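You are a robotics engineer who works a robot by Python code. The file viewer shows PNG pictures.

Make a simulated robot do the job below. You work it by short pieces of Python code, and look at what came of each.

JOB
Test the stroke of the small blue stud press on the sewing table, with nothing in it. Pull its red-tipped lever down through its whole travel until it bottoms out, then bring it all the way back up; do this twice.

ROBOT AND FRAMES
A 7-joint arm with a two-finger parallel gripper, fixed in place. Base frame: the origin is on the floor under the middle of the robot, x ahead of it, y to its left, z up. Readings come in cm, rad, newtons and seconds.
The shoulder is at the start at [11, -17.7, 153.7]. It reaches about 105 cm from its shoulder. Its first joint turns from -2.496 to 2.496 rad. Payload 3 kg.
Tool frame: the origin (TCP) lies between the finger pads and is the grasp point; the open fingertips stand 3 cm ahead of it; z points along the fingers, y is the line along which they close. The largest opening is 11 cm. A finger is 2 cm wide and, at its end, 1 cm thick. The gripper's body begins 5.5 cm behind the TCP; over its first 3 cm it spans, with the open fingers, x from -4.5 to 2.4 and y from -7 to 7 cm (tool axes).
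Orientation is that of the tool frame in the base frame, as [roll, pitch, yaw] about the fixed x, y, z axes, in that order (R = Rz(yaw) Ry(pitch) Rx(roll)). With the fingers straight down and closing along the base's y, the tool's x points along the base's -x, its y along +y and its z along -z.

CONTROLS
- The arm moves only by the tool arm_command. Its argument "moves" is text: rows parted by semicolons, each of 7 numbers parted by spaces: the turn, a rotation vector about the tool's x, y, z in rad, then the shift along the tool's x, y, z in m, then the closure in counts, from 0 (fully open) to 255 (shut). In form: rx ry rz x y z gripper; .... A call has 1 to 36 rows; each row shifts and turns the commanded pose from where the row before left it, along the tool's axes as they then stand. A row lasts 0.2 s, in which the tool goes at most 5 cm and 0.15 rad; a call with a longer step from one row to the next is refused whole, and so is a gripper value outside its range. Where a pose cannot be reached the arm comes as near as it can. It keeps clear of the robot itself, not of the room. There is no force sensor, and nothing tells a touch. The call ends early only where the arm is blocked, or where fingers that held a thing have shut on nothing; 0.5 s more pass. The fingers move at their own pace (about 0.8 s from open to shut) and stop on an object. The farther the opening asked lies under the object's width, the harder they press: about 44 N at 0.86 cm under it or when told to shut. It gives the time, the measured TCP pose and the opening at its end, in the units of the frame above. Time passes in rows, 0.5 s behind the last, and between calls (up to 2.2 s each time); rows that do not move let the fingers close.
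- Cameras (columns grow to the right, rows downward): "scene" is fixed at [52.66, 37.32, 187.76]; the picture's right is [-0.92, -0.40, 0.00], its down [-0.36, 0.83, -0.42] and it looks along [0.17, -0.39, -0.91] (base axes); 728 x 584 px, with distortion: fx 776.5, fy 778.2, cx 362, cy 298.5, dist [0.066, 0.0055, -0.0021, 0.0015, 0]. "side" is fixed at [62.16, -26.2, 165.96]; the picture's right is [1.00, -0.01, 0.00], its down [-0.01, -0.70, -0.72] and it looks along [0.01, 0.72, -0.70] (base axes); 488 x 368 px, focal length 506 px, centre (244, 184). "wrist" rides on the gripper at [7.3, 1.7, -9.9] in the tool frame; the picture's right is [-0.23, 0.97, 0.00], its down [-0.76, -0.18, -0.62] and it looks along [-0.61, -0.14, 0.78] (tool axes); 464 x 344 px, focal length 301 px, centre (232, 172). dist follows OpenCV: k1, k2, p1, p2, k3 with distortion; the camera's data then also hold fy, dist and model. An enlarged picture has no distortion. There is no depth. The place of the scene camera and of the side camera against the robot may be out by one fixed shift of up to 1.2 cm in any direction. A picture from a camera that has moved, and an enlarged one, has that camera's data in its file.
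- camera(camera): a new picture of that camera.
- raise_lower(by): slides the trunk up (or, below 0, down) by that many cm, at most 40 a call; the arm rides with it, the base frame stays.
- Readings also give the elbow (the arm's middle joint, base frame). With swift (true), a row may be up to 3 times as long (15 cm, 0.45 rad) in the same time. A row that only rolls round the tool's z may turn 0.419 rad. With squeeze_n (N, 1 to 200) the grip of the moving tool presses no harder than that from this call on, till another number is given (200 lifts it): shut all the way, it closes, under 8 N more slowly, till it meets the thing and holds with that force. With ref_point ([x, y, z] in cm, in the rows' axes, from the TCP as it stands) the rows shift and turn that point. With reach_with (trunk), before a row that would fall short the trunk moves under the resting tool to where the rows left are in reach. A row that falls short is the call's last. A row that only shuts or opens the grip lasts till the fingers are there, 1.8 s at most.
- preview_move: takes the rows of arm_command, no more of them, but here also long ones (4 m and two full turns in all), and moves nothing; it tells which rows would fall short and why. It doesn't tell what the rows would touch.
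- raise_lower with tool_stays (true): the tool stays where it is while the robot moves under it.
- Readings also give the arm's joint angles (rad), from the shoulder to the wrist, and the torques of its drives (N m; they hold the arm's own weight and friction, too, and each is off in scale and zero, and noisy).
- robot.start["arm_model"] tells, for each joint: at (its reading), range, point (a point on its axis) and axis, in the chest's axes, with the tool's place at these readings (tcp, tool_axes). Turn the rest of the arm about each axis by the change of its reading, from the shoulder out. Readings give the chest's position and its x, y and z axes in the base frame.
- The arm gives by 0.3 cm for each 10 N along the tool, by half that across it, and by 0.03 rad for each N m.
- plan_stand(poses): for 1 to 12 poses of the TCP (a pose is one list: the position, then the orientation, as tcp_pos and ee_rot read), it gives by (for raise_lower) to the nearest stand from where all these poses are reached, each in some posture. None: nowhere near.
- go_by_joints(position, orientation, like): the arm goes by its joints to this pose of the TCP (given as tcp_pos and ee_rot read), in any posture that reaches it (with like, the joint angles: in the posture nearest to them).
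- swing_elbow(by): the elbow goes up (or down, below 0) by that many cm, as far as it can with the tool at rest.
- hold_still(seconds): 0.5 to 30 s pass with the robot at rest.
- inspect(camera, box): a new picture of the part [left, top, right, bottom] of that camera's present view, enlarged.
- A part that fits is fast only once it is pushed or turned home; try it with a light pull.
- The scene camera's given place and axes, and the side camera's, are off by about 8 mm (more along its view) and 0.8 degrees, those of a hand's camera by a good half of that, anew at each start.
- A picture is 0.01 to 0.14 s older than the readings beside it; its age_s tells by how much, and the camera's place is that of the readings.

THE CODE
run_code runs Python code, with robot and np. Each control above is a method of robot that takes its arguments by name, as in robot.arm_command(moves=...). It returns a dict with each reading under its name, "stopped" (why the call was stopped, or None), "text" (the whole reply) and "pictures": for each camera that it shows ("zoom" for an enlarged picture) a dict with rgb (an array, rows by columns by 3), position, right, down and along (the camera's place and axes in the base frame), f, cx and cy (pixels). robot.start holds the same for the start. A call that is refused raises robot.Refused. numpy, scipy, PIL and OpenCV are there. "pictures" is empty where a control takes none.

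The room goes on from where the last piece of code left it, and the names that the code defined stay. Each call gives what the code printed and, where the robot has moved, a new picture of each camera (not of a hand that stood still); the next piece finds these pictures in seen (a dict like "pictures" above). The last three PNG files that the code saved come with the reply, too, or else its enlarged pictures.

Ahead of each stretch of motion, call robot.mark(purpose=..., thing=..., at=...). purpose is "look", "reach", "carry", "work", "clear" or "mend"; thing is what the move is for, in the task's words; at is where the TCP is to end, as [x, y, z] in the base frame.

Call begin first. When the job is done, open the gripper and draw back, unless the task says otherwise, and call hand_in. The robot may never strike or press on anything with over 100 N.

Request:
begin()

```text
The code runs in /workdir/runs/start0.
clock: 0.0
tcp_pos: [47.98, 41.3, 122.44]
ee_rot: [-3.139, 0.001, -3.141]
grip_width: 11.01
joint angles: [-1.012, 0.599, 0.0, 0.007, -0.002, -0.609, 1.012]
joint torques: [-0.3, 19.5, -0.36, 3.15, -0.09, -0.13, 0.04]
elbow: [36.42, 23.12, 146.48]
trunk travel left (down, up): [-84.4, 4.6]
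chest position: [0.2, 0.11, 145.14]
chest axes: [[1.0, 0.0, -0.0014], [0.0, 1.0, -0.0007], [0.0014, 0.0007, 1.0]]
at 0 s; pictures: scene, wrist, side
```

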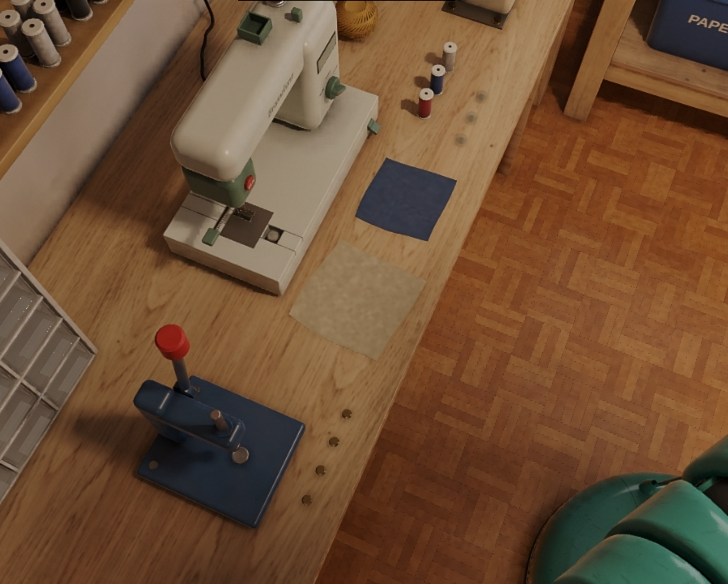

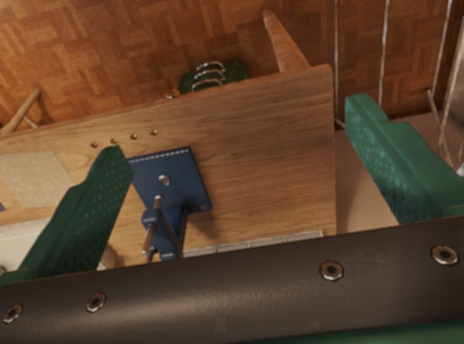

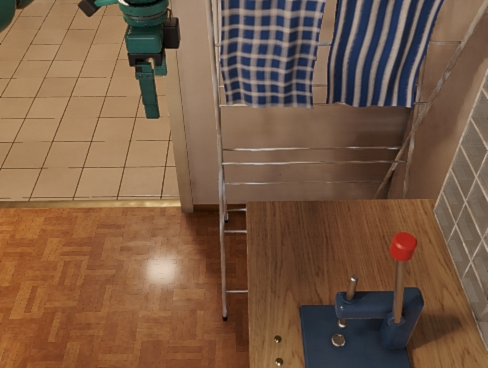

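```python
import json
s=robot.start
for k,v in s.items():
    if k!='pictures': print(k,v)
for c,p in s['pictures'].items():
    print(c,{k:v for k,v in p.items() if k!='rgb'})
z1=robot.inspect(camera='scene',box=[110,310,330,540])
z2=robot.inspect(camera='side',box=[290,220,450,368])
z3=robot.inspect(camera='wrist',box=[110,130,240,270])
for z in (z1,z2,z3):
    print({k:(v if k!='rgb' else v.shape) for k,v in z['pictures']['zoom'].items()})
```

```text
stopped None
text clock: 0.0
tcp_pos: [47.98, 41.3, 122.44]
ee_rot: [-3.139, 0.001, -3.141]
grip_width: 11.01
joint angles: [-1.012, 0.599, 0.0, 0.007, -0.002, -0.609, 1.012]
joint torques: [-0.3, 19.5, -0.36, 3.15, -0.09, -0.13, 0.04]
elbow: [36.42, 23.12, 146.48]
trunk travel left (down, up): [-84.4, 4.6]
chest position: [0.2, 0.11, 145.14]
chest axes: [[1.0, 0.0, -0.0014], [0.0, 1.0, -0.0007], [0.0014, 0.0007, 1.0]]
clock 0.0
tcp_pos [47.98, 41.3, 122.44]
ee_rot [-3.139, 0.001, -3.141]
grip_width 11.01
joint angles [-1.012, 0.599, 0.0, 0.007, -0.002, -0.609, 1.012]
joint torques [-0.3, 19.5, -0.36, 3.15, -0.09, -0.13, 0.04]
elbow [36.42, 23.12, 146.48]
trunk travel left (down, up) [-84.4, 4.6]
chest position [0.2, 0.11, 145.14]
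chest axes [[1.0, 0.0, -0.0014], [0.0, 1.0, -0.0007], [0.0014, 0.0007, 1.0]]
arm_model {'at': [-1.01264, 0.599, -0.00017, 0.00733, -0.0014, -0.60877, 1.01264], 'range': [[-2.46091, 2.46091], [-0.41888, 0.64577], [-0.62832, 0.62832], [-0.29671, 0.64577], [-2.86234, 2.86234], [-0.68068, 0.68068], [-3.00197, 3.00197]], 'point': [[10.78, -17.83, 8.51], [15.96, -9.56, -7.73], [22.68, 1.21, -4.79], [36.08, 22.69, 1.37], [39.42, 28.04, 3.03], [47.68, 41.23, -3.05], [47.69, 41.23, -9.05]], 'axis': [[0.0014, 0.0007, -1.0], [2.5446, -1.589, 0.0025], [0.2403, 0.3818, -1.9485], [3.3932, -2.118, 0.0035], [0.5119, 0.8205, 0.2543], [2.5444, -1.5894, 0.0067], [0.0027, 0.0001, -1.0]], 'slides': [False, False, False, False, False, False, False], 'tcp': [47.73, 41.24, -22.55], 'tool_axes': [[-1.0, 0.0002, -0.0027], [0.0002, 1.0, 0.0001], [0.0027, 0.0001, -1.0]]}
scene {'position': array([ 52.66,  37.32, 187.76]), 'right': array([-0.9184, -0.3958,  0.    ]), 'down': array([-0.3589,  0.8329, -0.4213]), 'along': array([ 0.1667, -0.3869, -0.9069]), 'f': 776.5, 'cx': 362.0, 'cy': 298.5, 'fy': 778.2, 'dist': array([ 0.066 ,  0.0055, -0.0021,  0.0015,  0.    ]), 'model': 'radial', 'age_s': 0.041}
wrist {'position': array([ 40.68,  43.  , 132.28]), 'right': array([ 0.2275,  0.9738, -0.0016]), 'down': array([ 0.7622, -0.1771,  0.6227]), 'along': array([ 0.6061, -0.1429, -0.7825]), 'f': 301.2, 'cx': 232.0, 'cy': 172.0, 'age_s': 0.048}
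side {'position': array([ 62.16, -26.2 , 165.96]), 'right': array([ 0.9999, -0.0136,  0.    ]), 'down': array([-0.0095, -0.6975, -0.7166]), 'along': array([ 0.0097,  0.7165, -0.6975]), 'f': 505.5, 'cx': 244.0, 'cy': 184.0, 'age_s': 0.053}
{'position': array([ 52.66,  37.32, 187.76]), 'right': array([-0.9184, -0.3958,  0.    ]), 'down': array([-0.3589,  0.8329, -0.4213]), 'along': array([ 0.1667, -0.3869, -0.9069]), 'f': 1975.3, 'cx': 723.3, 'cy': -29.2, 'age_s': 0.041, 'rgb': (581, 728, 3)}
{'position': array([ 62.16, -26.2 , 165.96]), 'right': array([ 0.9999, -0.0136,  0.    ]), 'down': array([-0.0095, -0.6975, -0.7166]), 'along': array([ 0.0097,  0.7165, -0.6975]), 'f': 1257.0, 'cx': -69.3, 'cy': -89.5, 'age_s': 0.053, 'rgb': (368, 488, 3)}
{'position': array([ 40.68,  43.  , 132.28]), 'right': array([ 0.2275,  0.9738, -0.0016]), 'down': array([ 0.7622, -0.1771,  0.6227]), 'along': array([ 0.6061, -0.1429, -0.7825]), 'f': 740.1, 'cx': 372.1, 'cy': 103.2, 'age_s': 0.048, 'rgb': (344, 464, 3)}
at 0 s; pictures: 002_zoom.png, 003_zoom.png, 004_zoom.png
```

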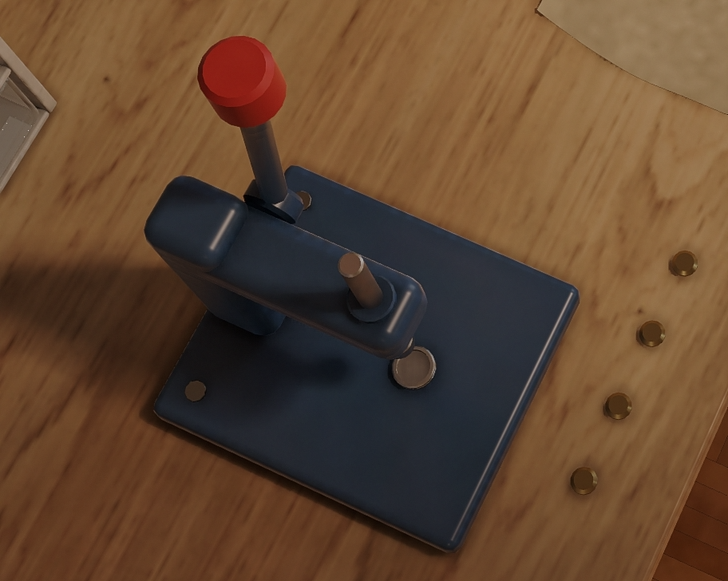

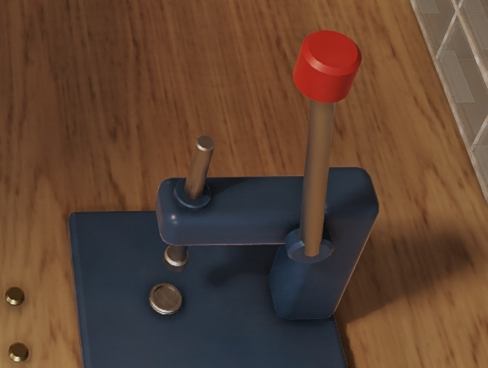

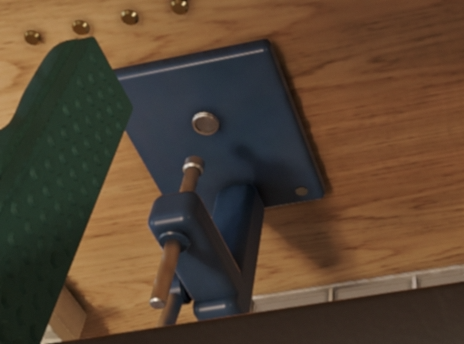

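```python
from PIL import Image, ImageDraw
Z1,Z2,Z3=[z['pictures']['zoom'] for z in (z1,z2,z3)]
def ray(p,u,v):
    if 'dist' in p:
        import cv2
        K=np.array([[p['f'],0,p['cx']],[0,p['fy'],p['cy']],[0,0,1]])
        x,y=cv2.undistortPoints(np.array([[[u,v]]],float),K,np.array(p['dist']))[0,0]
    else:
        x=(u-p['cx'])/p['f']; y=(v-p['cy'])/p['f']
    d=np.array(p['along'])+x*np.array(p['right'])+y*np.array(p['down'])
    return np.array(p['position'],float),d/np.linalg.norm(d)
def tri(*obs):
    A=np.zeros((3,3));b=np.zeros(3);rs=[ray(*o) for o in obs]
    for o,d in rs:
        M=np.eye(3)-np.outer(d,d);A+=M;b+=M@o
    X=np.linalg.solve(A,b)
    return X.round(2),[round(float(np.linalg.norm(np.cross(X-o,d))),2) for o,d in rs]
def proj(p,X):
    d=np.array(X,float)-p['position']; z=d@p['along']; x=d@p['right']/z;y=d@p['down']/z
    if 'dist' in p:
        k1,k2,p1,p2,k3=p['dist'];r=x*x+y*y;f=1+k1*r+k2*r*r
        x,y=x*f+2*p1*x*y+p2*(r+2*x*x),y*f+p1*(r+2*y*y)+2*p2*x*y
    return np.array([p['cx']+p['f']*x,p['cy']+p.get('fy',p['f'])*y])
print('knob top',tri((Z1,233,67),(Z2,330,49)))
print('ram top',tri((Z1,350,264),(Z2,205,143)),tri((Z1,350,264),(Z2,205,143),(Z3,157,302)))
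print('die',tri((Z1,413,367),(Z2,165,297)),tri((Z1,413,367),(Z2,165,297),(Z3,206,124)))
print('hub',tri((Z1,274,203),(Z2,310,247)))
print('base corner',tri((Z1,455,547),(Z2,71,213)),tri((Z1,455,547),(Z2,71,213),(Z3,268,42)))
print('stud',tri((Z1,584,481),(Z2,15,296)),tri((Z1,584,481),(Z2,15,296),(Z3,179,6)))
print('stud',tri((Z1,618,406),(Z2,18,353)),tri((Z1,618,406),(Z2,18,353),(Z3,129,17)))
a=robot.inspect(camera='scene',box=[130,315,250,435])
b=robot.inspect(camera='side',box=[360,225,440,290])
c=robot.inspect(camera='side',box=[355,285,435,350])
A1,A2,A3=[z['pictures']['zoom'] for z in (a,b,c)]
```

```text
knob top (array([ 83.85,  17.18, 112.72]), [0.63, 0.63])
ram top (array([79.43, 20.21, 99.84]), [0.71, 0.71]) (array([ 78.98,  19.59, 100.85]), [0.97, 0.89, 0.81])
die (array([79.36, 20.25, 80.37]), [0.79, 0.79]) (array([78.91, 19.61, 81.8 ]), [1.08, 0.94, 0.8])
hub (array([86.94, 17.34, 92.01]), [0.85, 0.85])
base corner (array([73.11, 27.9 , 79.72]), [0.84, 0.84]) (array([72.76, 27.28, 80.61]), [0.93, 1.07, 0.83])
stud (array([68.46, 21.82, 77.95]), [0.79, 0.79]) (array([68.13, 21.09, 79.61]), [1.12, 0.98, 0.88])
stud (array([68.44, 17.32, 77.81]), [0.75, 0.75]) (array([68.11, 16.65, 79.63]), [1.14, 0.95, 0.86])
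at 0 s; pictures: 005_zoom.png, 006_zoom.png, 007_zoom.png
```

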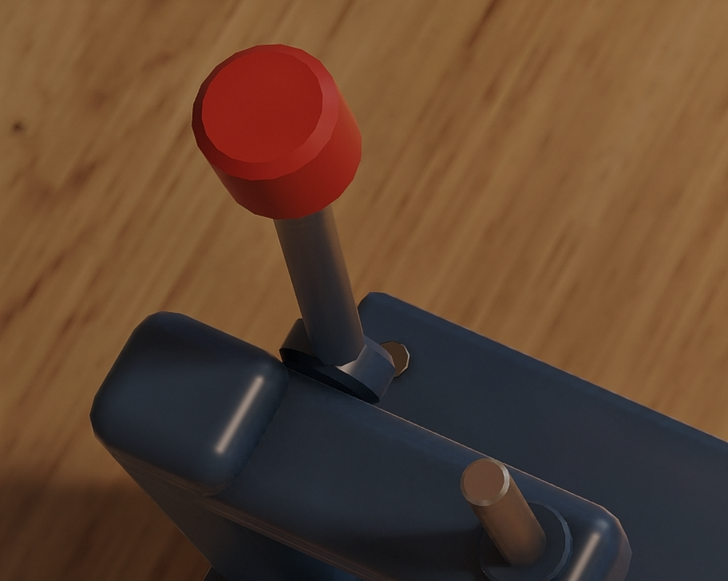

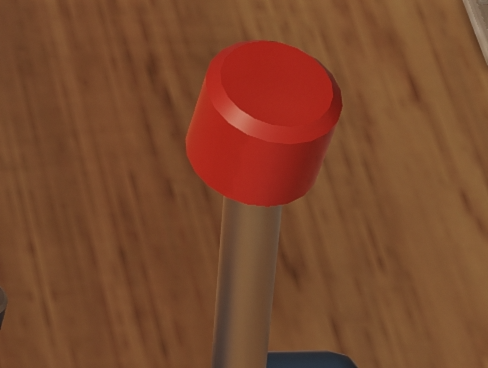

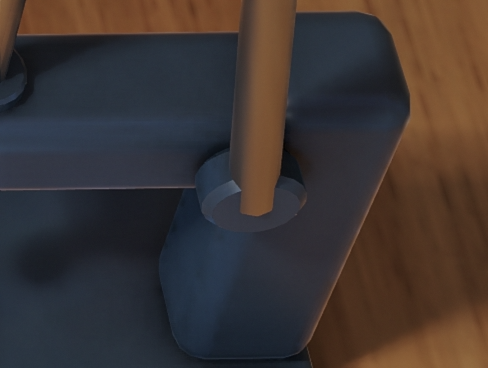

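```python
a=robot.inspect(camera='side',box=[70,0,230,125])
b=robot.inspect(camera='side',box=[270,270,390,368])
c=robot.inspect(camera='wrist',box=[80,110,220,230])
B1,B2,B3=[z['pictures']['zoom'] for z in (a,b,c)]
from scipy.spatial.transform import Rotation as Rot
def Rof(r): return Rot.from_euler('xyz',r['ee_rot']).as_matrix()
R0=Rof(s);P0=np.array(s['tcp_pos'])
for sy in(-1,1):
  for x in (-1,1):
    for y in (5.5,6.5):
      X=P0+R0@np.array([x,sy*y,3]);print(x,sy*y,proj(B1,X).round(1),proj(s['pictures']['wrist'],X).round(1))
```

```text
-1 -5.5 [248.8 351.8] [136.4 164.9]
-1 -6.5 [246.5 363.6] [119.2 168.3]
1 -5.5 [210.  352.2] [119.4 133.5]
1 -6.5 [207.3 364. ] [101.  137.4]
-1 5.5 [271.5 235. ] [348.  123.4]
-1 6.5 [273.3 225.4] [369.5 119.1]
1 5.5 [236.2 235.3] [348.2  84.5]
1 6.5 [238.4 225.7] [371.7  79.5]
at 0 s; pictures: 008_zoom.png, 009_zoom.png, 010_zoom.png
```

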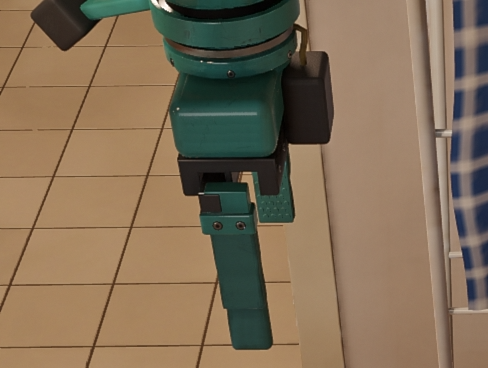

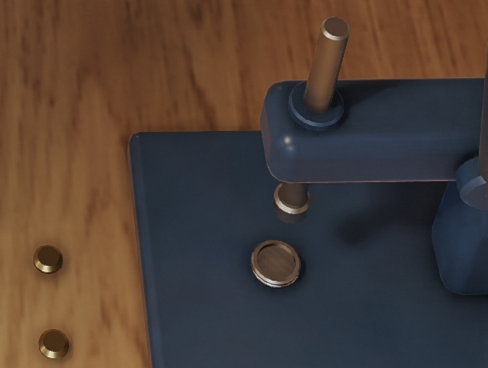

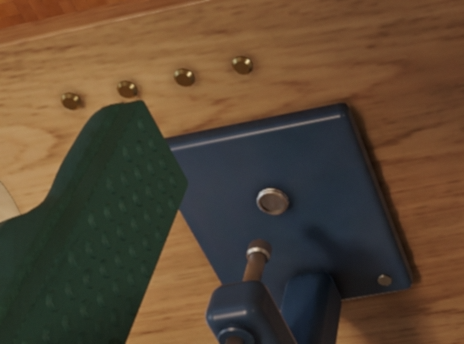

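```python
a=robot.inspect(camera='wrist',box=[300,50,420,150])
b=robot.inspect(camera='side',box=[225,185,305,245])
c=robot.inspect(camera='scene',box=[200,390,370,540])
C1,C2,C3=[z['pictures']['zoom'] for z in (a,b,c)]
for sy in(-1,1):
  for x in (-1,1):
    for y in (5.5,6.5):
      X=P0+R0@np.array([x,sy*y,3]);print(x,sy*y,proj(B3,X).round(1),proj(C1,X).round(1))
```

```text
-1 -5.5 [193.2 157.4] [-537.   395.3]
-1 -6.5 [143.8 167.1] [-596.3  407. ]
1 -5.5 [144.4  67.3] [-595.5  287.2]
1 -6.5 [91.5 78.6] [-659.   300.8]
-1 5.5 [799.6  38.3] [190.7 252.4]
-1 6.5 [861.2  26.1] [264.7 237.8]
1 5.5 [800.3 -73.2] [191.5 118.7]
1 6.5 [867.6 -87.6] [272.3 101.4]
at 0 s; pictures: 011_zoom.png, 012_zoom.png, 013_zoom.png
```

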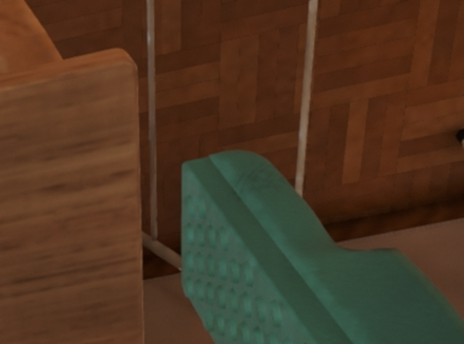

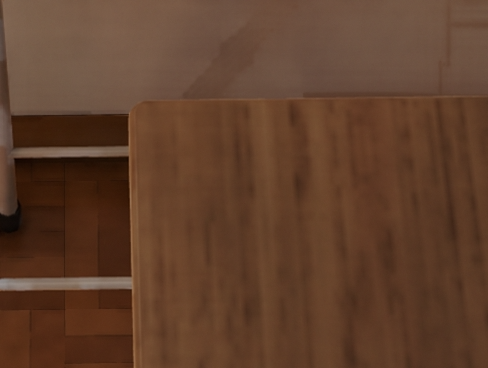

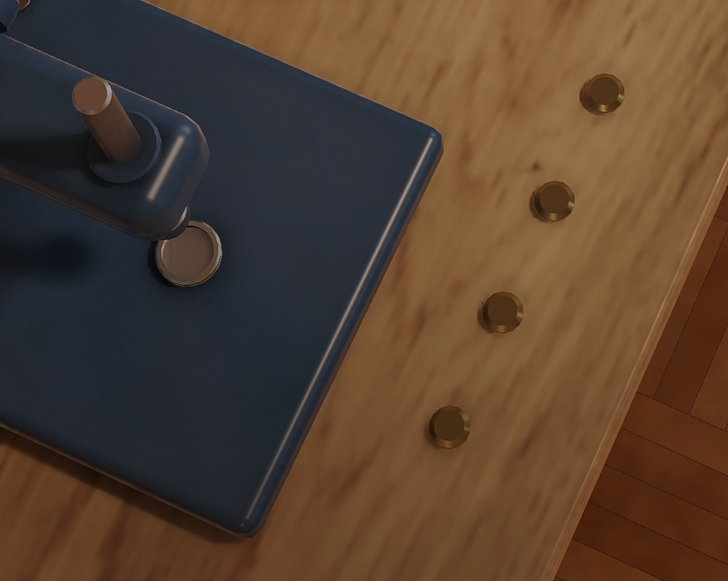

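```python
from scipy.optimize import least_squares
# obs: (cam, pic, toolR or None, name, u,v, sigma_px)
OBS=[]
def add(cam,pic,name,u,v,sg=1.5,R=None): OBS.append((cam,pic,R,name,u,v,sg))
add('scene',A1,'knobtop',262,107,2);add('side',A2,'knobtop',276,82,2)
add('scene',A1,'ramtop',484,482,1.5);add('side',B2,'ramtop',335,28,1);add('wrist',Z3,'ramtop',157,302,1.5,R0)
add('scene',C3,'die',188,253,1.5);add('side',B2,'die',275,262,1);add('wrist',B3,'die',272,202,1.5,R0)
add('scene',C3,'s1',449,426,1.5);add('side',B2,'s1',47,257,1);add('wrist',B3,'s1',242,66,1.5,R0)
add('scene',C3,'s2',502,312,1.5);add('side',B2,'s2',53,343,1);add('wrist',B3,'s2',184,78,1.5,R0)
add('scene',C3,'s3',554,200,1.5);add('wrist',B3,'s3',127,90,1.5,R0)
add('scene',C3,'s4',603,92,1.5);add('wrist',B3,'s4',71,102,1.5,R0)
add('scene',C3,'c1',245,528,4);add('side',B2,'c1',135,137,3);add('wrist',B3,'c1',342,115,3,R0)
add('scene',Z1,'screw',195,390,1.5);add('wrist',B3,'screw',384,281,1.5,R0)
add('side',C2,'tc',137,104,5);add('wrist',C1,'tc',131,63,5,R0)
add('side',B2,'ramtip',292,203,3);add('wrist',B3,'ramtip',259,249,3,R0)
KNOWN={}
for nm,(x,y) in dict(fa=(-1,-5.5),fb=(1,-5.5),fc=(-1,5.5),fd=(1,5.5),fe=(-1,-6.45),ff=(1,-6.45)).items():
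    KNOWN[nm]=P0+R0@np.array([x*0.97,y,3])
add('wrist',B3,'fa',187,183,7,R0);add('wrist',B3,'fb',142,101,7,R0);add('wrist',C1,'fc',183,290,9,R0);add('wrist',C1,'fd',183,162,9,R0)
add('side',B1,'fe',272,349,2.5);add('side',B1,'ff',233,349,2.5);add('side',B1,'fc',294,222,2.5);add('side',B1,'fd',259,222,2.5)
CAMS=['scene','side','wrist']
def corr(cam,pic,cp,R=None):
    i=CAMS.index(cam);t=cp[6*i:6*i+3].copy();w=cp[6*i+3:6*i+6]
    if cam=='wrist': t=R@t;w=R@w
    else: t=t+cp[18:21]
    Q=Rot.from_rotvec(w).as_matrix()
    q={k:v for k,v in pic.items()}
    q['position']=np.array(pic['position'])+t
    for k in('right','down','along'): q[k]=Q@np.array(pic[k])
    return q
def BA(extra=None):
    names=sorted({o[3] for o in OBS if o[3] not in KNOWN})
    X0=[tri(*[(o[1],o[4],o[5]) for o in OBS if o[3]==n])[0] for n in names]
    def res(p):
        cp=p[:21];P=dict(zip(names,p[21:].reshape(-1,3)));P.update(KNOWN);r=[]
        for cam,pic,R,n,u,v,sg in OBS:
            r+=list((proj(corr(cam,pic,cp,R),P[n])-[u,v])/sg)
        for i,k in enumerate((1,1,0.55)):
            r+=list(cp[6*i:6*i+3]/(0.55*k))+list(cp[6*i+3:6*i+6]/(np.radians(0.5)*k))
        r+=list(cp[18:21]/0.5)
        r+=list((P['ramtop']-P['die'])[:2]/0.05)+list((P['ramtip']-P['die'])[:2]/0.05)
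        r+=[(P['s1'][2]-P[n][2])/0.03 for n in('s2','s3','s4')]
        r+=[(P['s1'][2]-0.5-P['tc'][2])/0.25]
        if extra: r+=extra(P)
        return np.array(r)
    o=least_squares(res,np.r_[np.zeros(21),np.ravel(X0)],x_scale='jac')
    cov=np.linalg.inv(o.jac.T@o.jac);sd=np.sqrt(np.diag(cov))
    P=dict(zip(names,o.x[21:].reshape(-1,3)))
    print('cost',o.cost,'n',len(o.fun)-len(o.x));print(o.x[:21].round(3))
    for i,n in enumerate(names): print(n,P[n].round(2),sd[21+3*i:24+3*i].round(2))
    return o.x[:21],P,o
CP,PT,o=BA()
print([(ob[0],ob[3],o.fun[2*i:2*i+2].round(1).tolist()) for i,ob in enumerate(OBS) if abs(o.fun[2*i:2*i+2]).max()>1.3])
```

```text
cost 6.582093706836605 n 45
[-0.135 -0.579  0.166 -0.004 -0.007  0.003 -0.511  0.041 -0.315 -0.002
  0.003  0.002  0.408  0.158  0.227 -0.002  0.001 -0.001 -0.534 -0.445
 -0.123]
c1 [72.48 26.51 80.45] [0.25 0.21 0.47]
die [78.49 18.97 81.27] [0.27 0.21 0.43]
knobtop [ 82.96  16.07 113.17] [0.28 0.23 0.22]
ramtip [78.49 18.97 86.67] [0.27 0.22 0.42]
ramtop [ 78.51  19.   100.48] [0.26 0.21 0.26]
s1 [67.66 20.46 79.26] [0.22 0.21 0.41]
s2 [67.66 16.02 79.25] [0.22 0.23 0.41]
s3 [67.63 11.59 79.26] [0.23 0.25 0.42]
s4 [67.65  7.15 79.26] [0.24 0.27 0.42]
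screw [88.87 24.75 81.03] [0.37 0.23 0.55]
tc [62.63 56.02 78.78] [0.24 0.33 0.47]
[]
at 0 s; pictures: none, as the robot has not moved
```

```python
def hit(p,u,v,ax,val):
    o,d=ray(p,u,v);return o+d*(val-o[ax])/d[ax]
a=robot.inspect(camera='side',box=[378,305,412,332]);D1=a['pictures']['zoom']
a=robot.inspect(camera='scene',box=[165,372,205,407]);D2=a['pictures']['zoom']
cA1=corr('scene',A1,CP);cA2=corr('side',A2,CP);cA3=corr('side',A3,CP)
for y in (15.2,15.4,15.6): print(hit(cA3,253,209,1,y))
# base orientation
cZ1=corr('scene',Z1,CP)
for uv in [(452,548),(579,290),(291,165),(152,410)]: print(hit(cZ1,*uv,2,80.45).round(2))
```

```text
[85.61594829 15.2        93.68768831]
[85.73316365 15.4        93.34401219]
[85.850379   15.6        93.00033607]
[72.36 26.58 80.45]
[72.19 11.24 80.45]
[90.54 11.14 80.45]
[90.66 26.57 80.45]
at 0 s; pictures: 014_zoom.png, 015_zoom.png
```

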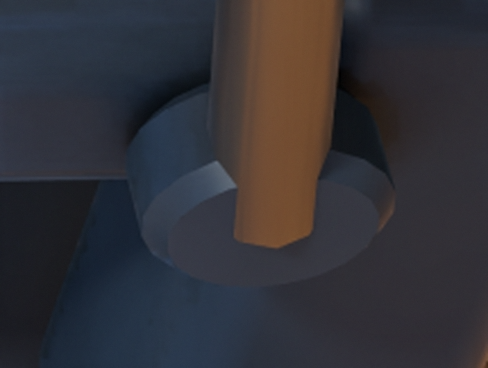

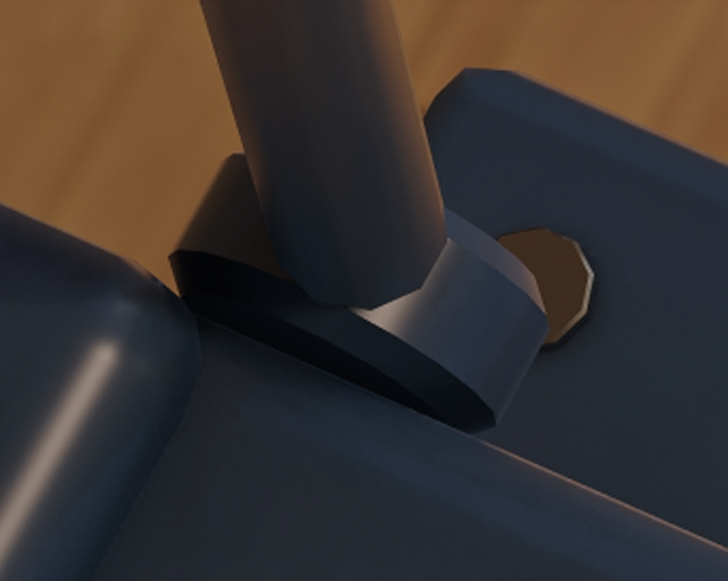

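```python
cD1=corr('side',D1,CP);cD2=corr('scene',D2,CP)
print(D1['f'],D2['f'])
for z in (93,93.3,93.6):
    print([hit(cD2,*uv,2,z).round(2).tolist() for uv in [(361.5,289),(170,255),(232,155),(548,322),(496,425)]])
for y in (15.2,15.3,15.4,15.5): print(hit(cD1,274,232,1,y).round(2))
def circ(c,ax,r,n=48):
    ax=np.array(ax,float);ax/=np.linalg.norm(ax);a=np.cross(ax,[0.3,0.5,0.1]);a/=np.linalg.norm(a);b=np.cross(ax,a)
    return [np.array(c)+r*(np.cos(t)*a+np.sin(t)*b) for t in np.linspace(0,2*np.pi,n)]
def over(p,curves):
    im=Image.fromarray(p['rgb']);d=ImageDraw.Draw(im)
    for c in curves: d.line([tuple(proj(p,X)) for X in c],fill=(0,255,0))
    return im
H=np.array([85.72,16.07,93.35]);K=PT['knobtop'];u=(K-H)/np.linalg.norm(K-H)
print(np.linalg.norm(K-H),np.degrees(np.arctan2(-u[0],u[2])))
cv=[circ(K,u,1.4),circ(K-0.3*u,u,1.7),circ(K-2.7*u,u,1.7),[K,H],circ(H+[0,-.7,0],[0,1,0],1.3),circ(H+[0,.45,0],[0,1,0],1.6)]
over(cA1,cv).save('o1.png');over(corr('side',Z2,CP),cv).save('o2.png');over(cA2,cv).save('o3.png')
```

```text
6890.3 12281.7
[[85.9, 16.12, 93.0], [87.47, 16.48, 93.0], [87.43, 15.53, 93.0], [84.38, 15.76, 93.0], [84.34, 16.69, 93.0]]
[[85.79, 16.18, 93.3], [87.35, 16.54, 93.3], [87.31, 15.6, 93.3], [84.27, 15.83, 93.3], [84.24, 16.76, 93.3]]
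[[85.68, 16.24, 93.6], [87.24, 16.61, 93.6], [87.2, 15.66, 93.6], [84.17, 15.89, 93.6], [84.14, 16.82, 93.6]]
[85.72 15.2  93.65]
[85.78 15.3  93.48]
[85.84 15.4  93.31]
[85.9  15.5  93.14]
20.006467377168452 7.924984179678869
at 0 s; pictures: o1.png, o2.png, o3.png
```

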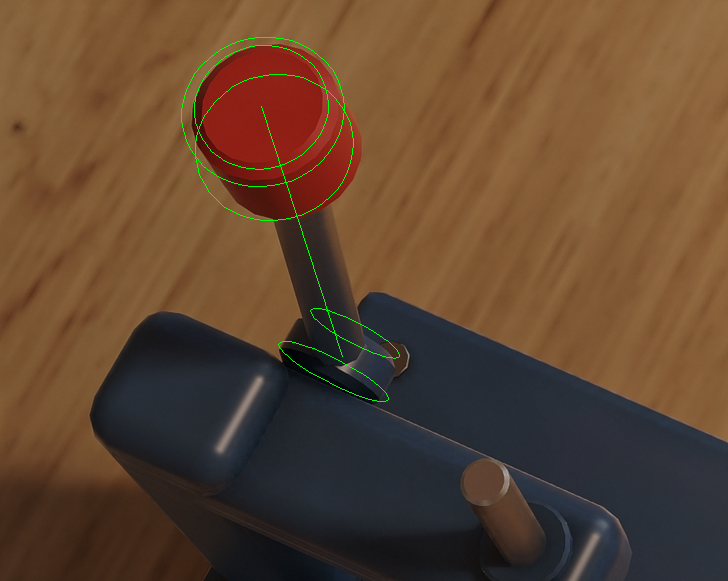

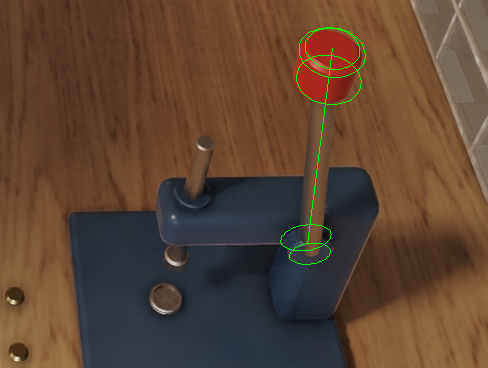

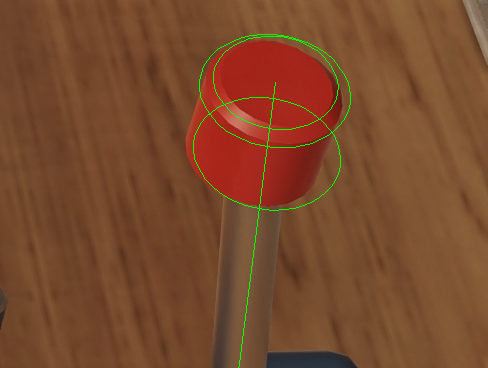

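```python
H=np.array([85.8,16.08,93.4]);KC=np.array([82.96,16.08,111.65])
Rd=np.array([[-1,0,0],[0,1,0],[0,0,-1.]])
def arc(deg,back=0):
    Q=Rot.from_rotvec([0,-np.radians(deg),0]).as_matrix()
    R=Q@Rd
    return H+Q@(KC-H)-back*R[:,2],R
def pose6(P,R): return [float(x) for x in np.r_[P,Rot.from_matrix(R).as_euler('xyz')]]
print(arc(80))
for top in (70,88,100):
    print(top,robot.plan_stand(poses=[pose6(*arc(0,8))]+[pose6(*arc(d)) for d in np.linspace(0,top,8)])['text'])
def rows(P,R,poses,g):
    out=[]
    gs=g if hasattr(g,'__len__') else [g]*len(poses)
    for (p,r),gg in zip(poses,gs):
        w=Rot.from_matrix(R.T@r).as_rotvec();t=R.T@(p-P)/100
        out.append(' '.join('%.5f'%x for x in np.r_[w,t])+' %d'%gg);P,R=p,r
    return '; '.join(out)
print(robot.preview_move(moves=rows(P0,R0,[arc(0,9)]+[arc(d) for d in range(0,101,10)],0))['text'])
cv=[circ(K,[0,0,1],1.28),circ(K-[0,0,.32],[0,0,1],1.6),circ(K-[0,0,2.7],[0,0,1],1.6),[KC,H]]
over(cA1,cv).save('o1.png');over(cA2,cv).save('o3.png')
```

```text
(array([67.33409768, 16.08      , 93.77222522]), array([[-0.17364818,  0.        ,  0.98480775],
       [ 0.        ,  1.        ,  0.        ],
       [-0.98480775,  0.        , -0.17364818]]))
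70 by: None
88 by: None
100 by: None
would fall short: row 1, 2, 3, 4, 12 (row 1: the arm can't take that pose from this posture; short by 31.2 cm and 0.0 rad; the last pose is in reach with the trunk moved by -10.0 cm; with reach_with the robot looks for a place from which the rows are in reach)
at 0 s; pictures: scene, wrist, side, o1.png, o3.png
```

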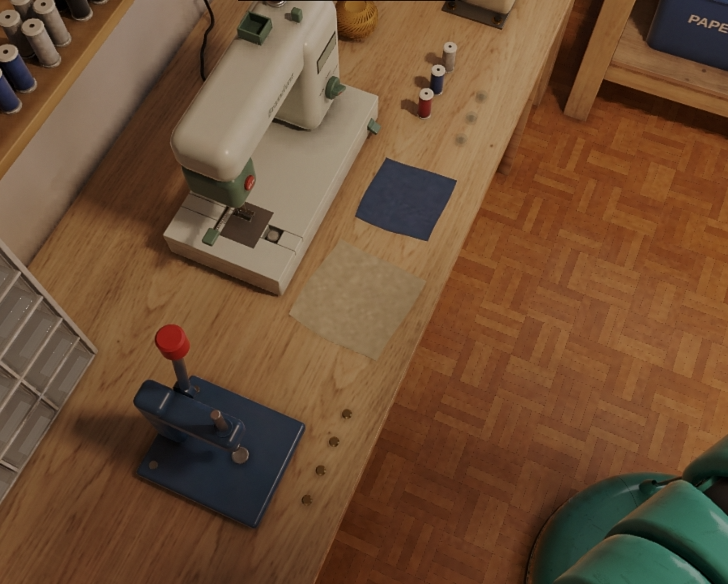

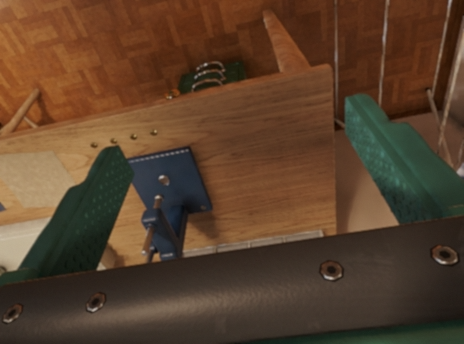

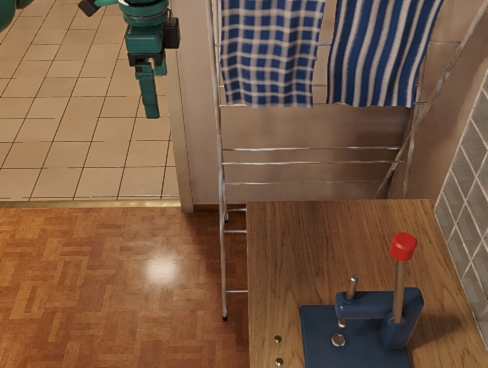

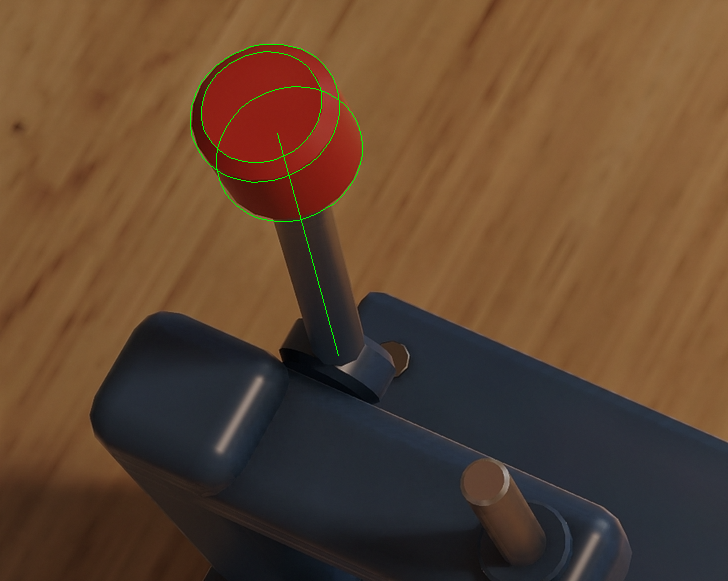

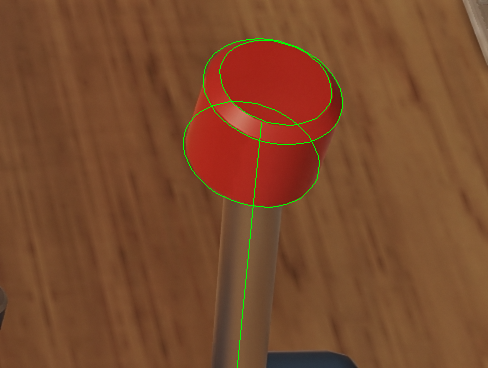

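```python
def Ry(deg): return Rot.from_rotvec([0,-np.radians(deg),0]).as_matrix()
def arc(deg,phi,back=0):
    R=Ry(phi)@Rd
    return H+Ry(deg)@(KC-H)-back*R[:,2],R
for phi in (10,20,30,40,50,60,75,90):
    print(phi,[robot.plan_stand(poses=[pose6(*arc(0,phi,b))])['text'] for b in (0,7)])
for d in (60,90):
  print(d,[(phi,robot.plan_stand(poses=[pose6(*arc(d,phi))])['text']) for phi in (30,50,70,90,110,130)])
```

```text
10 ['by: None', 'by: None']
20 ['by: None', 'by: None']
30 ['by: -20.0', 'by: -10.0']
40 ['by: -20.0', 'by: 0.0']
50 ['by: -10.0', 'by: 0.0']
60 ['by: -10.0', 'by: 0.0']
75 ['by: -10.0', 'by: 0.0']
solution.py:74: UserWarning: Gimbal lock detected. Setting third angle to zero since it is not possible to uniquely determine all angles.
90 ['by: -20.0', 'by: -10.0']
60 [(30, 'by: 0.0'), (50, 'by: 0.0'), (70, 'by: -10.0'), (90, 'by: -10.0'), (110, 'by: -20.0'), (130, 'by: -30.0')]
90 [(30, 'by: -10.0'), (50, 'by: -10.0'), (70, 'by: -10.0'), (90, 'by: -20.0'), (110, 'by: -30.0'), (130, 'by: -40.0')]
at 0 s; pictures: scene, wrist, side
```

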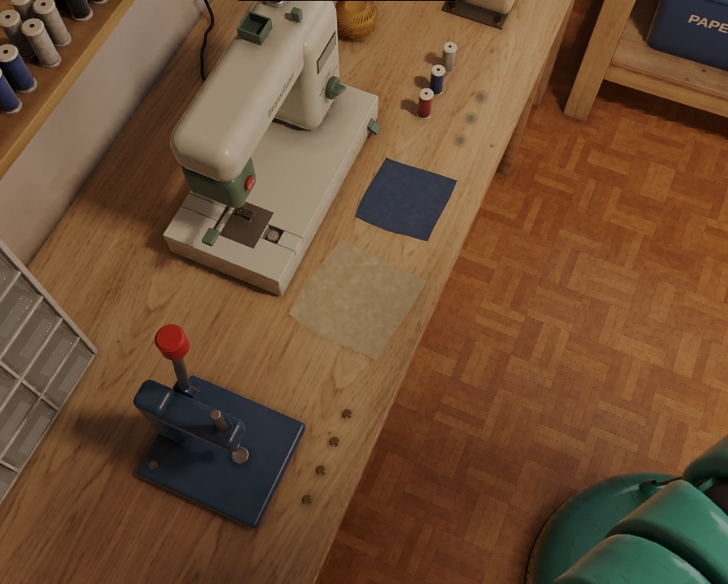

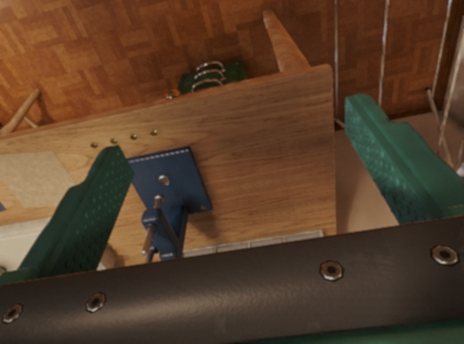

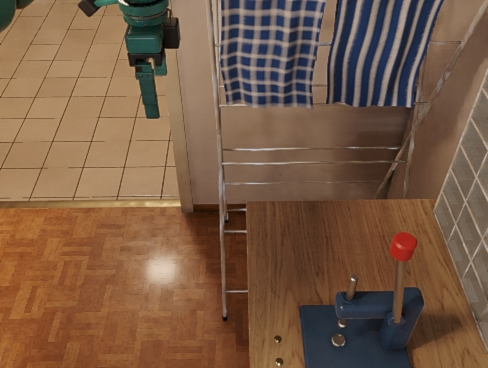

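```python
import warnings;warnings.filterwarnings('ignore')
AM=s['arm_model'];LIM=np.array(AM['range']);CA=np.array(s['chest axes']).T
def rv(a,q): return Rot.from_rotvec(np.array(a,float)*q).as_matrix()
def FK(q,chest,full=False):
    p=np.array([10.78,-17.83,8.51]);R=rv([0,0,-1],q[0]);pts=[p.copy()];L=6.515
    seq=[(8.48,1),(L,1),(L,1),(L,2),(L,2),(L,3),(L,3),(L,3),(L,3),(L,4),(5.95,5),(L,5),(L,5),(6.0,6)]
    ax={1:[0,-1,0],2:[-1,0,0],3:[0,-1,0],4:[0,0,-1],5:[0,-1,0],6:[0,0,-1]}
    for l,j in seq:
        p=p+R@[0,0,-l];pts.append(p.copy());R=R@rv(ax[j],q[j])
    p=p+R@[0,0,-13.5];pts.append(p)
    if full: return np.array(pts)+chest
    return p+chest,R@Rd
ch0=np.array(s['chest position']);q0=np.array(AM['at'])
print(FK(q0,ch0))
def IK(P,R,ch,qi):
    def f(q):
        p,r=FK(q,ch);return np.r_[p-P,20*Rot.from_matrix(r.T@R).as_rotvec(),0.05*(q-qi)*[1,3,2,4,1,3,1]]
    o=least_squares(f,np.clip(qi,LIM[:,0]+1e-3,LIM[:,1]-1e-3),bounds=(LIM[:,0],LIM[:,1]));return o.x,np.linalg.norm(o.fun[:6])
for phi0 in (32,36,40):
  for dz in (-20,-25,-30):
    q=q0.copy();q[3]=-.05;print('phi',phi0,'dz',dz)
    for d,b in ((0,10),(0,.7),(30,.7),(60,.7),(75,.7),(95,.7)):
        q,e=IK(*arc(d,min(phi0+d,100),b),ch0+[0,0,dz],q);print('  ',d,b,q.round(2),round(e,2))
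for phi0 in (32,36,40):
    print(robot.plan_stand(poses=[pose6(*arc(0,phi0,10))]+[pose6(*arc(d,min(phi0+d,100),.7)) for d in (0,15,30,45,60,75,90)])['text'])
```

```text
(array([ 47.89840298,  41.36090015, 122.51430841]), array([[-9.99999257e-01,  2.29640011e-05,  1.21906400e-03],
       [ 2.20507937e-05,  9.99999719e-01, -7.49113537e-04],
       [-1.21908086e-03, -7.49086099e-04, -9.99998976e-01]]))
phi 32 dz -20
   0 10 [-1.03  0.63  0.28  0.1  -0.39 -0.56  0.29] 0.0
   0 0.7 [-0.76  0.6   0.15  0.05 -0.3  -0.49  0.41] 0.0
   30 0.7 [-0.86  0.29  0.16  0.42 -0.41 -0.55  0.47] 0.0
   60 0.7 [-1.05  0.13  0.23  0.42 -0.89 -0.38  1.06] 0.0
   75 0.7 [-1.15  0.11  0.25  0.36 -1.18 -0.35  1.44] 0.0
   95 0.7 [-1.21  0.11  0.24  0.29 -1.34 -0.35  1.72] 0.0
phi 32 dz -25
   0 10 [-0.8   0.65  0.13  0.1  -0.37 -0.6   0.35] 0.0
   0 0.7 [-0.52  0.65 -0.01  0.01 -0.27 -0.5   0.5 ] 0.14
   30 0.7 [-0.74  0.32  0.    0.42 -0.64 -0.56  0.32] 0.0
   60 0.7 [-0.92  0.16  0.1   0.45 -0.97 -0.36  0.81] 0.0
   75 0.7 [-0.99  0.12  0.14  0.4  -1.23 -0.33  1.2 ] 0.0
   95 0.7 [-1.03  0.12  0.15  0.35 -1.37 -0.32  1.47] 0.0
phi 32 dz -30
   0 10 [-0.55  0.65 -0.02  0.13 -0.31 -0.64  0.41] 1.34
   0 0.7 [-0.52  0.65 -0.01  0.05 -0.27 -0.53  0.46] 1.19
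   30 0.7 [-0.76  0.36  0.02  0.41 -0.63 -0.59  0.28] 0.0
   60 0.7 [-0.91  0.18  0.1   0.47 -0.9  -0.39  0.67] 0.0
   75 0.7 [-0.97  0.14  0.13  0.43 -1.12 -0.34  1.01] 0.0
   95 0.7 [-1.    0.12  0.15  0.39 -1.25 -0.32  1.26] 0.0
phi 36 dz -20
   0 10 [-1.14  0.59  0.35  0.14 -0.36 -0.56  0.25] 0.0
   0 0.7 [-0.89  0.57  0.23  0.09 -0.3  -0.49  0.36] 0.0
   30 0.7 [-0.93  0.27  0.24  0.42 -0.34 -0.53  0.55] 0.0
   60 0.7 [-1.13  0.12  0.3   0.4  -0.91 -0.38  1.21] 0.0
   75 0.7 [-1.2   0.1   0.29  0.35 -1.11 -0.37  1.47] 0.0
   95 0.7 [-1.27  0.11  0.28  0.28 -1.27 -0.35  1.73] 0.0
phi 36 dz -25
   0 10 [-1.03  0.63  0.27  0.12 -0.44 -0.57  0.27] 0.0
   0 0.7 [-0.79  0.61  0.16  0.07 -0.34 -0.5   0.38] 0.0
   30 0.7 [-0.88  0.3   0.18  0.43 -0.43 -0.55  0.44] 0.0
   60 0.7 [-1.04  0.14  0.24  0.43 -0.89 -0.38  1.  ] 0.0
   75 0.7 [-1.1   0.11  0.25  0.4  -1.08 -0.36  1.26] 0.0
   95 0.7 [-1.15  0.11  0.25  0.34 -1.22 -0.35  1.51] 0.0
phi 36 dz -30
   0 10 [-0.62  0.65  0.01  0.13 -0.37 -0.63  0.39] 0.0
   0 0.7 [-0.53  0.65 -0.02  0.05 -0.31 -0.52  0.47] 0.23
   30 0.7 [-0.76  0.35  0.01  0.42 -0.66 -0.56  0.29] 0.0
   60 0.7 [-0.91  0.17  0.1   0.46 -0.97 -0.36  0.75] 0.0
   75 0.7 [-0.96  0.14  0.12  0.43 -1.14 -0.33  1.  ] 0.0
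   95 0.7 [-0.99  0.12  0.14  0.39 -1.27 -0.32  1.26] 0.0
phi 40 dz -20
   0 10 [-1.23  0.56  0.41  0.17 -0.32 -0.55  0.24] 0.0
   0 0.7 [-0.98  0.54  0.29  0.12 -0.28 -0.48  0.34] 0.0
   30 0.7 [-0.98  0.25  0.3   0.42 -0.31 -0.51  0.63] 0.0
   60 0.7 [-1.19  0.11  0.34  0.38 -0.96 -0.37  1.34] 0.0
   75 0.7 [-1.24  0.09  0.33  0.35 -1.07 -0.38  1.49] 0.0
   95 0.7 [-1.31  0.1   0.3   0.28 -1.23 -0.36  1.74] 0.0
phi 40 dz -25
   0 10 [-1.13  0.6   0.33  0.16 -0.41 -0.57  0.23] 0.0
   0 0.7 [-0.9   0.58  0.23  0.11 -0.34 -0.5   0.34] 0.0
   30 0.7 [-0.94  0.29  0.24  0.43 -0.38 -0.53  0.5 ] 0.0
   60 0.7 [-1.1   0.13  0.3   0.41 -0.93 -0.37  1.14] 0.0
   75 0.7 [-1.14  0.11  0.29  0.4  -1.03 -0.37  1.28] 0.0
   95 0.7 [-1.2   0.1   0.28  0.34 -1.17 -0.36  1.52] 0.0
phi 40 dz -30
   0 10 [-1.01  0.64  0.23  0.14 -0.48 -0.58  0.26] 0.0
   0 0.7 [-0.78  0.62  0.14  0.08 -0.39 -0.51  0.37] 0.0
   30 0.7 [-0.89  0.33  0.17  0.43 -0.48 -0.55  0.38] 0.0
   60 0.7 [-1.01  0.16  0.23  0.44 -0.91 -0.37  0.93] 0.0
   75 0.7 [-1.05  0.13  0.23  0.43 -1.01 -0.37  1.07] 0.0
   95 0.7 [-1.09  0.12  0.23  0.38 -1.14 -0.35  1.3 ] 0.0
by: -20.0
by: -20.0
by: -20.0
at 0 s; pictures: scene, wrist, side
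```

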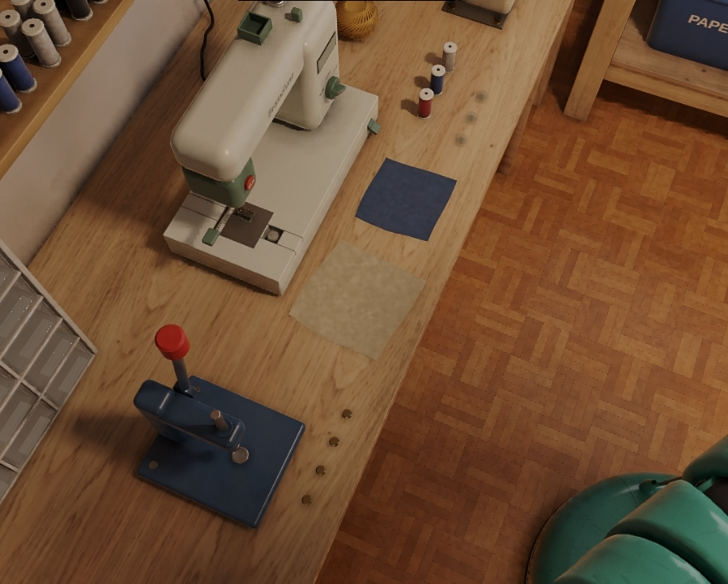

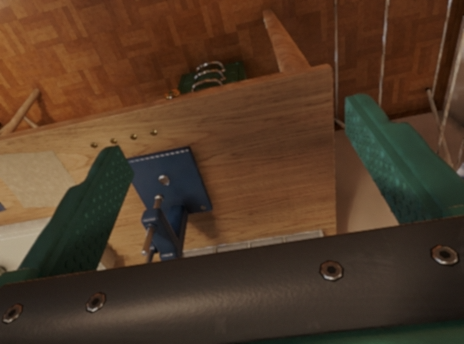

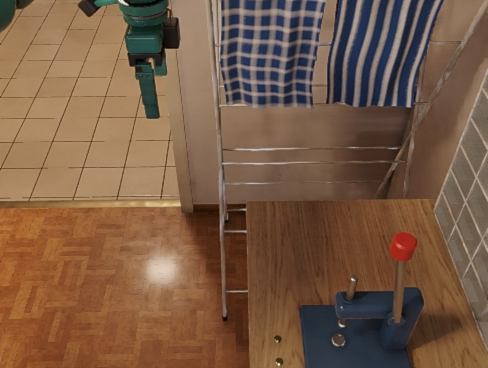

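```python
PHI0=36
def line(Pa,Ra,Pb,Rb,n,ease=True):
    w=Rot.from_matrix(Ra.T@Rb).as_rotvec();out=[]
    for t in np.arange(1,n+1)/n:
        if ease: t=0.4*t+0.6*(3*t*t-2*t**3)
        out.append((Pa+(Pb-Pa)*t,Ra@Rot.from_rotvec(w*t).as_matrix()))
    return out
Pg,Rg=arc(0,PHI0,10)
ps=line(P0,R0,Pg,Rg,13)
mv=rows(P0,R0,ps,np.linspace(7,90,13))
pv=robot.preview_move(moves=mv);print(pv['text'])
if 'would fall short' not in pv['text']:
    robot.mark(purpose='reach',thing='red-tipped lever of the stud press',at=[float(x) for x in Pg])
    r=robot.arm_command(moves=mv);print(r['text']);r1=r
```

```text
every row is in reach
clock: 4.0
tcp_pos: [77.05, 15.87, 119.46]
ee_rot: [3.14, 0.626, 3.141]
grip_width: 7.11
joint angles: [-1.44, 0.525, 0.571, 0.044, -0.195, -0.384, 0.323]
joint torques: [-0.64, 12.27, 0.05, 3.6, -0.44, 0.67, 0.0]
elbow: [42.2, 10.06, 137.83]
joints allow a turn about the tool's z of: [2.618, -3.316]
trunk travel left (down, up): [-84.4, 4.6]
chest position: [0.24, 0.06, 145.07]
chest axes: [[1.0, 0.0, -0.0017], [0.0, 1.0, -0.0001], [0.0017, 0.0001, 1.0]]
at 4 s; pictures: scene, wrist, side
```

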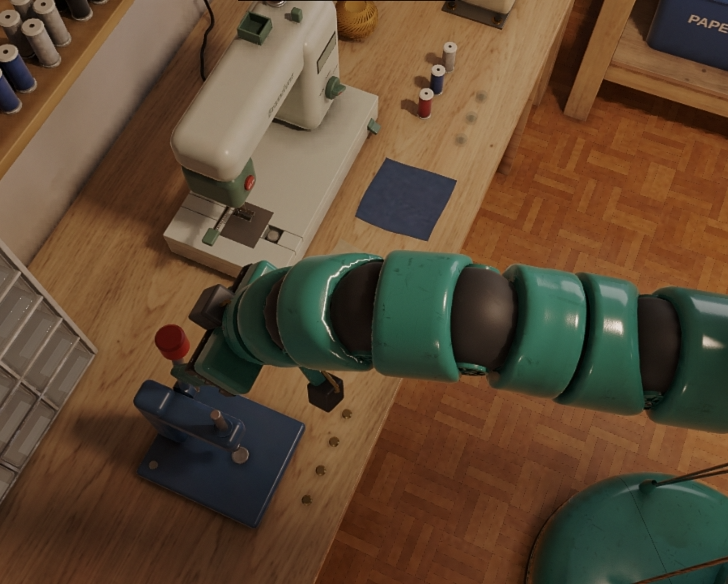

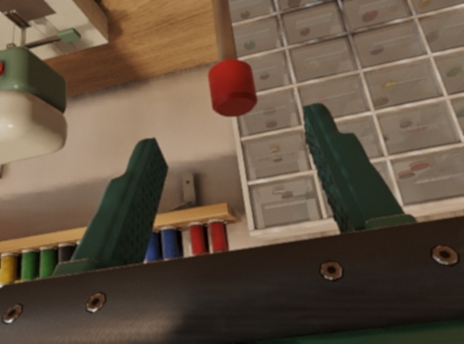

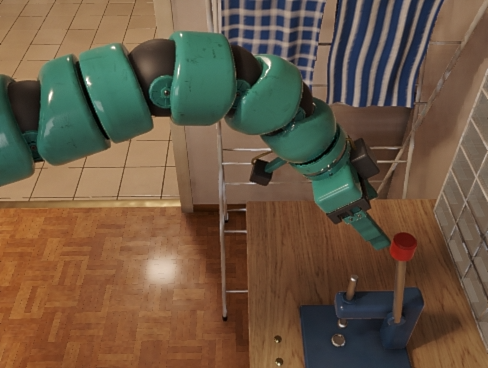

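```python
a=robot.inspect(camera='wrist',box=[185,45,285,125]);b=robot.inspect(camera='side',box=[340,205,425,270]);c=robot.inspect(camera='wrist',box=[120,50,340,190])
E1,E2,E3=[z['pictures']['zoom'] for z in (a,b,c)]
print(a['text'])
R1=Rof(r1);P1=np.array(r1['tcp_pos'])
print(E1['position'],P1+R1@[7.3,1.7,-9.9])
over(corr('wrist',E1,CP,R1),cv).save('o1.png')
def fing(P,R,w):
    return [[P+R@np.array([x,sy*y,3]) for x,y in((-1,w/2),(1,w/2),(1,w/2+1),(-1,w/2+1),(-1,w/2))] for sy in(-1,1)]
over(corr('side',E2,CP),fing(P1,R1,7.11)).save('o2.png')
over(corr('wrist',E3,CP,R1),fing(P1,R1,7.11)).save('o3.png')
```

```text
4.30 times; it has an f, cx and cy of its own
[ 65.02  17.56 123.25] [ 65.33317599  17.56117489 123.20779435]
at 4 s; pictures: o1.png, o2.png, o3.png
```

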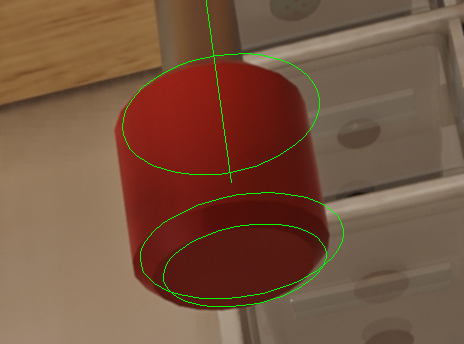

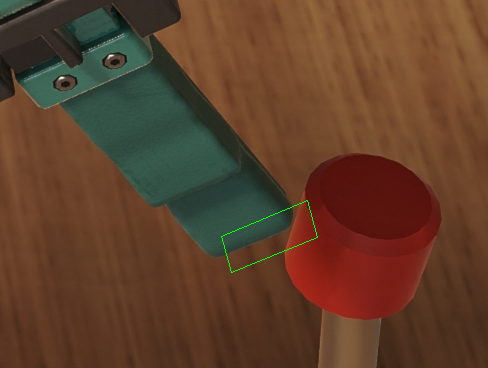

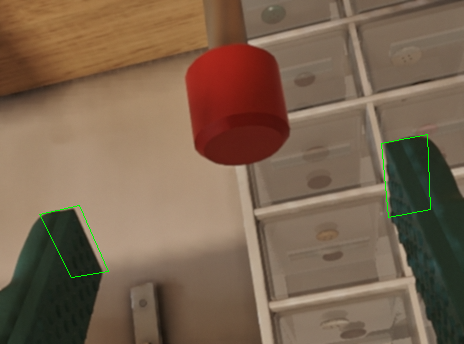

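```python
print(seen['wrist']['position'],r1['pictures'].keys())
robot.mark(purpose='reach',thing='red-tipped lever of the stud press',at=[float(x) for x in Pg])
r=robot.raise_lower(by=-20,tool_stays=True);print(r['text']);r2=r
```

```text
[ 65.02  17.56 123.25] dict_keys([])
clock: 7.4
tcp_pos: [77.15, 16.03, 119.71]
ee_rot: [-3.141, 0.626, 3.141]
grip_width: 7.11
joint angles: [-1.213, 0.613, 0.393, 0.115, -0.412, -0.534, 0.246]
joint torques: [0.31, 14.58, -3.02, 3.87, -0.43, 0.58, 0.12]
elbow: [43.73, 10.85, 129.82]
trunk travel left (down, up): [-64.4, 24.6]
chest position: [0.24, -0.01, 125.26]
chest axes: [[1.0, 0.0, -0.0018], [0.0, 1.0, -0.0001], [0.0018, 0.0001, 1.0]]
at 7 s; pictures: scene, wrist, side
```

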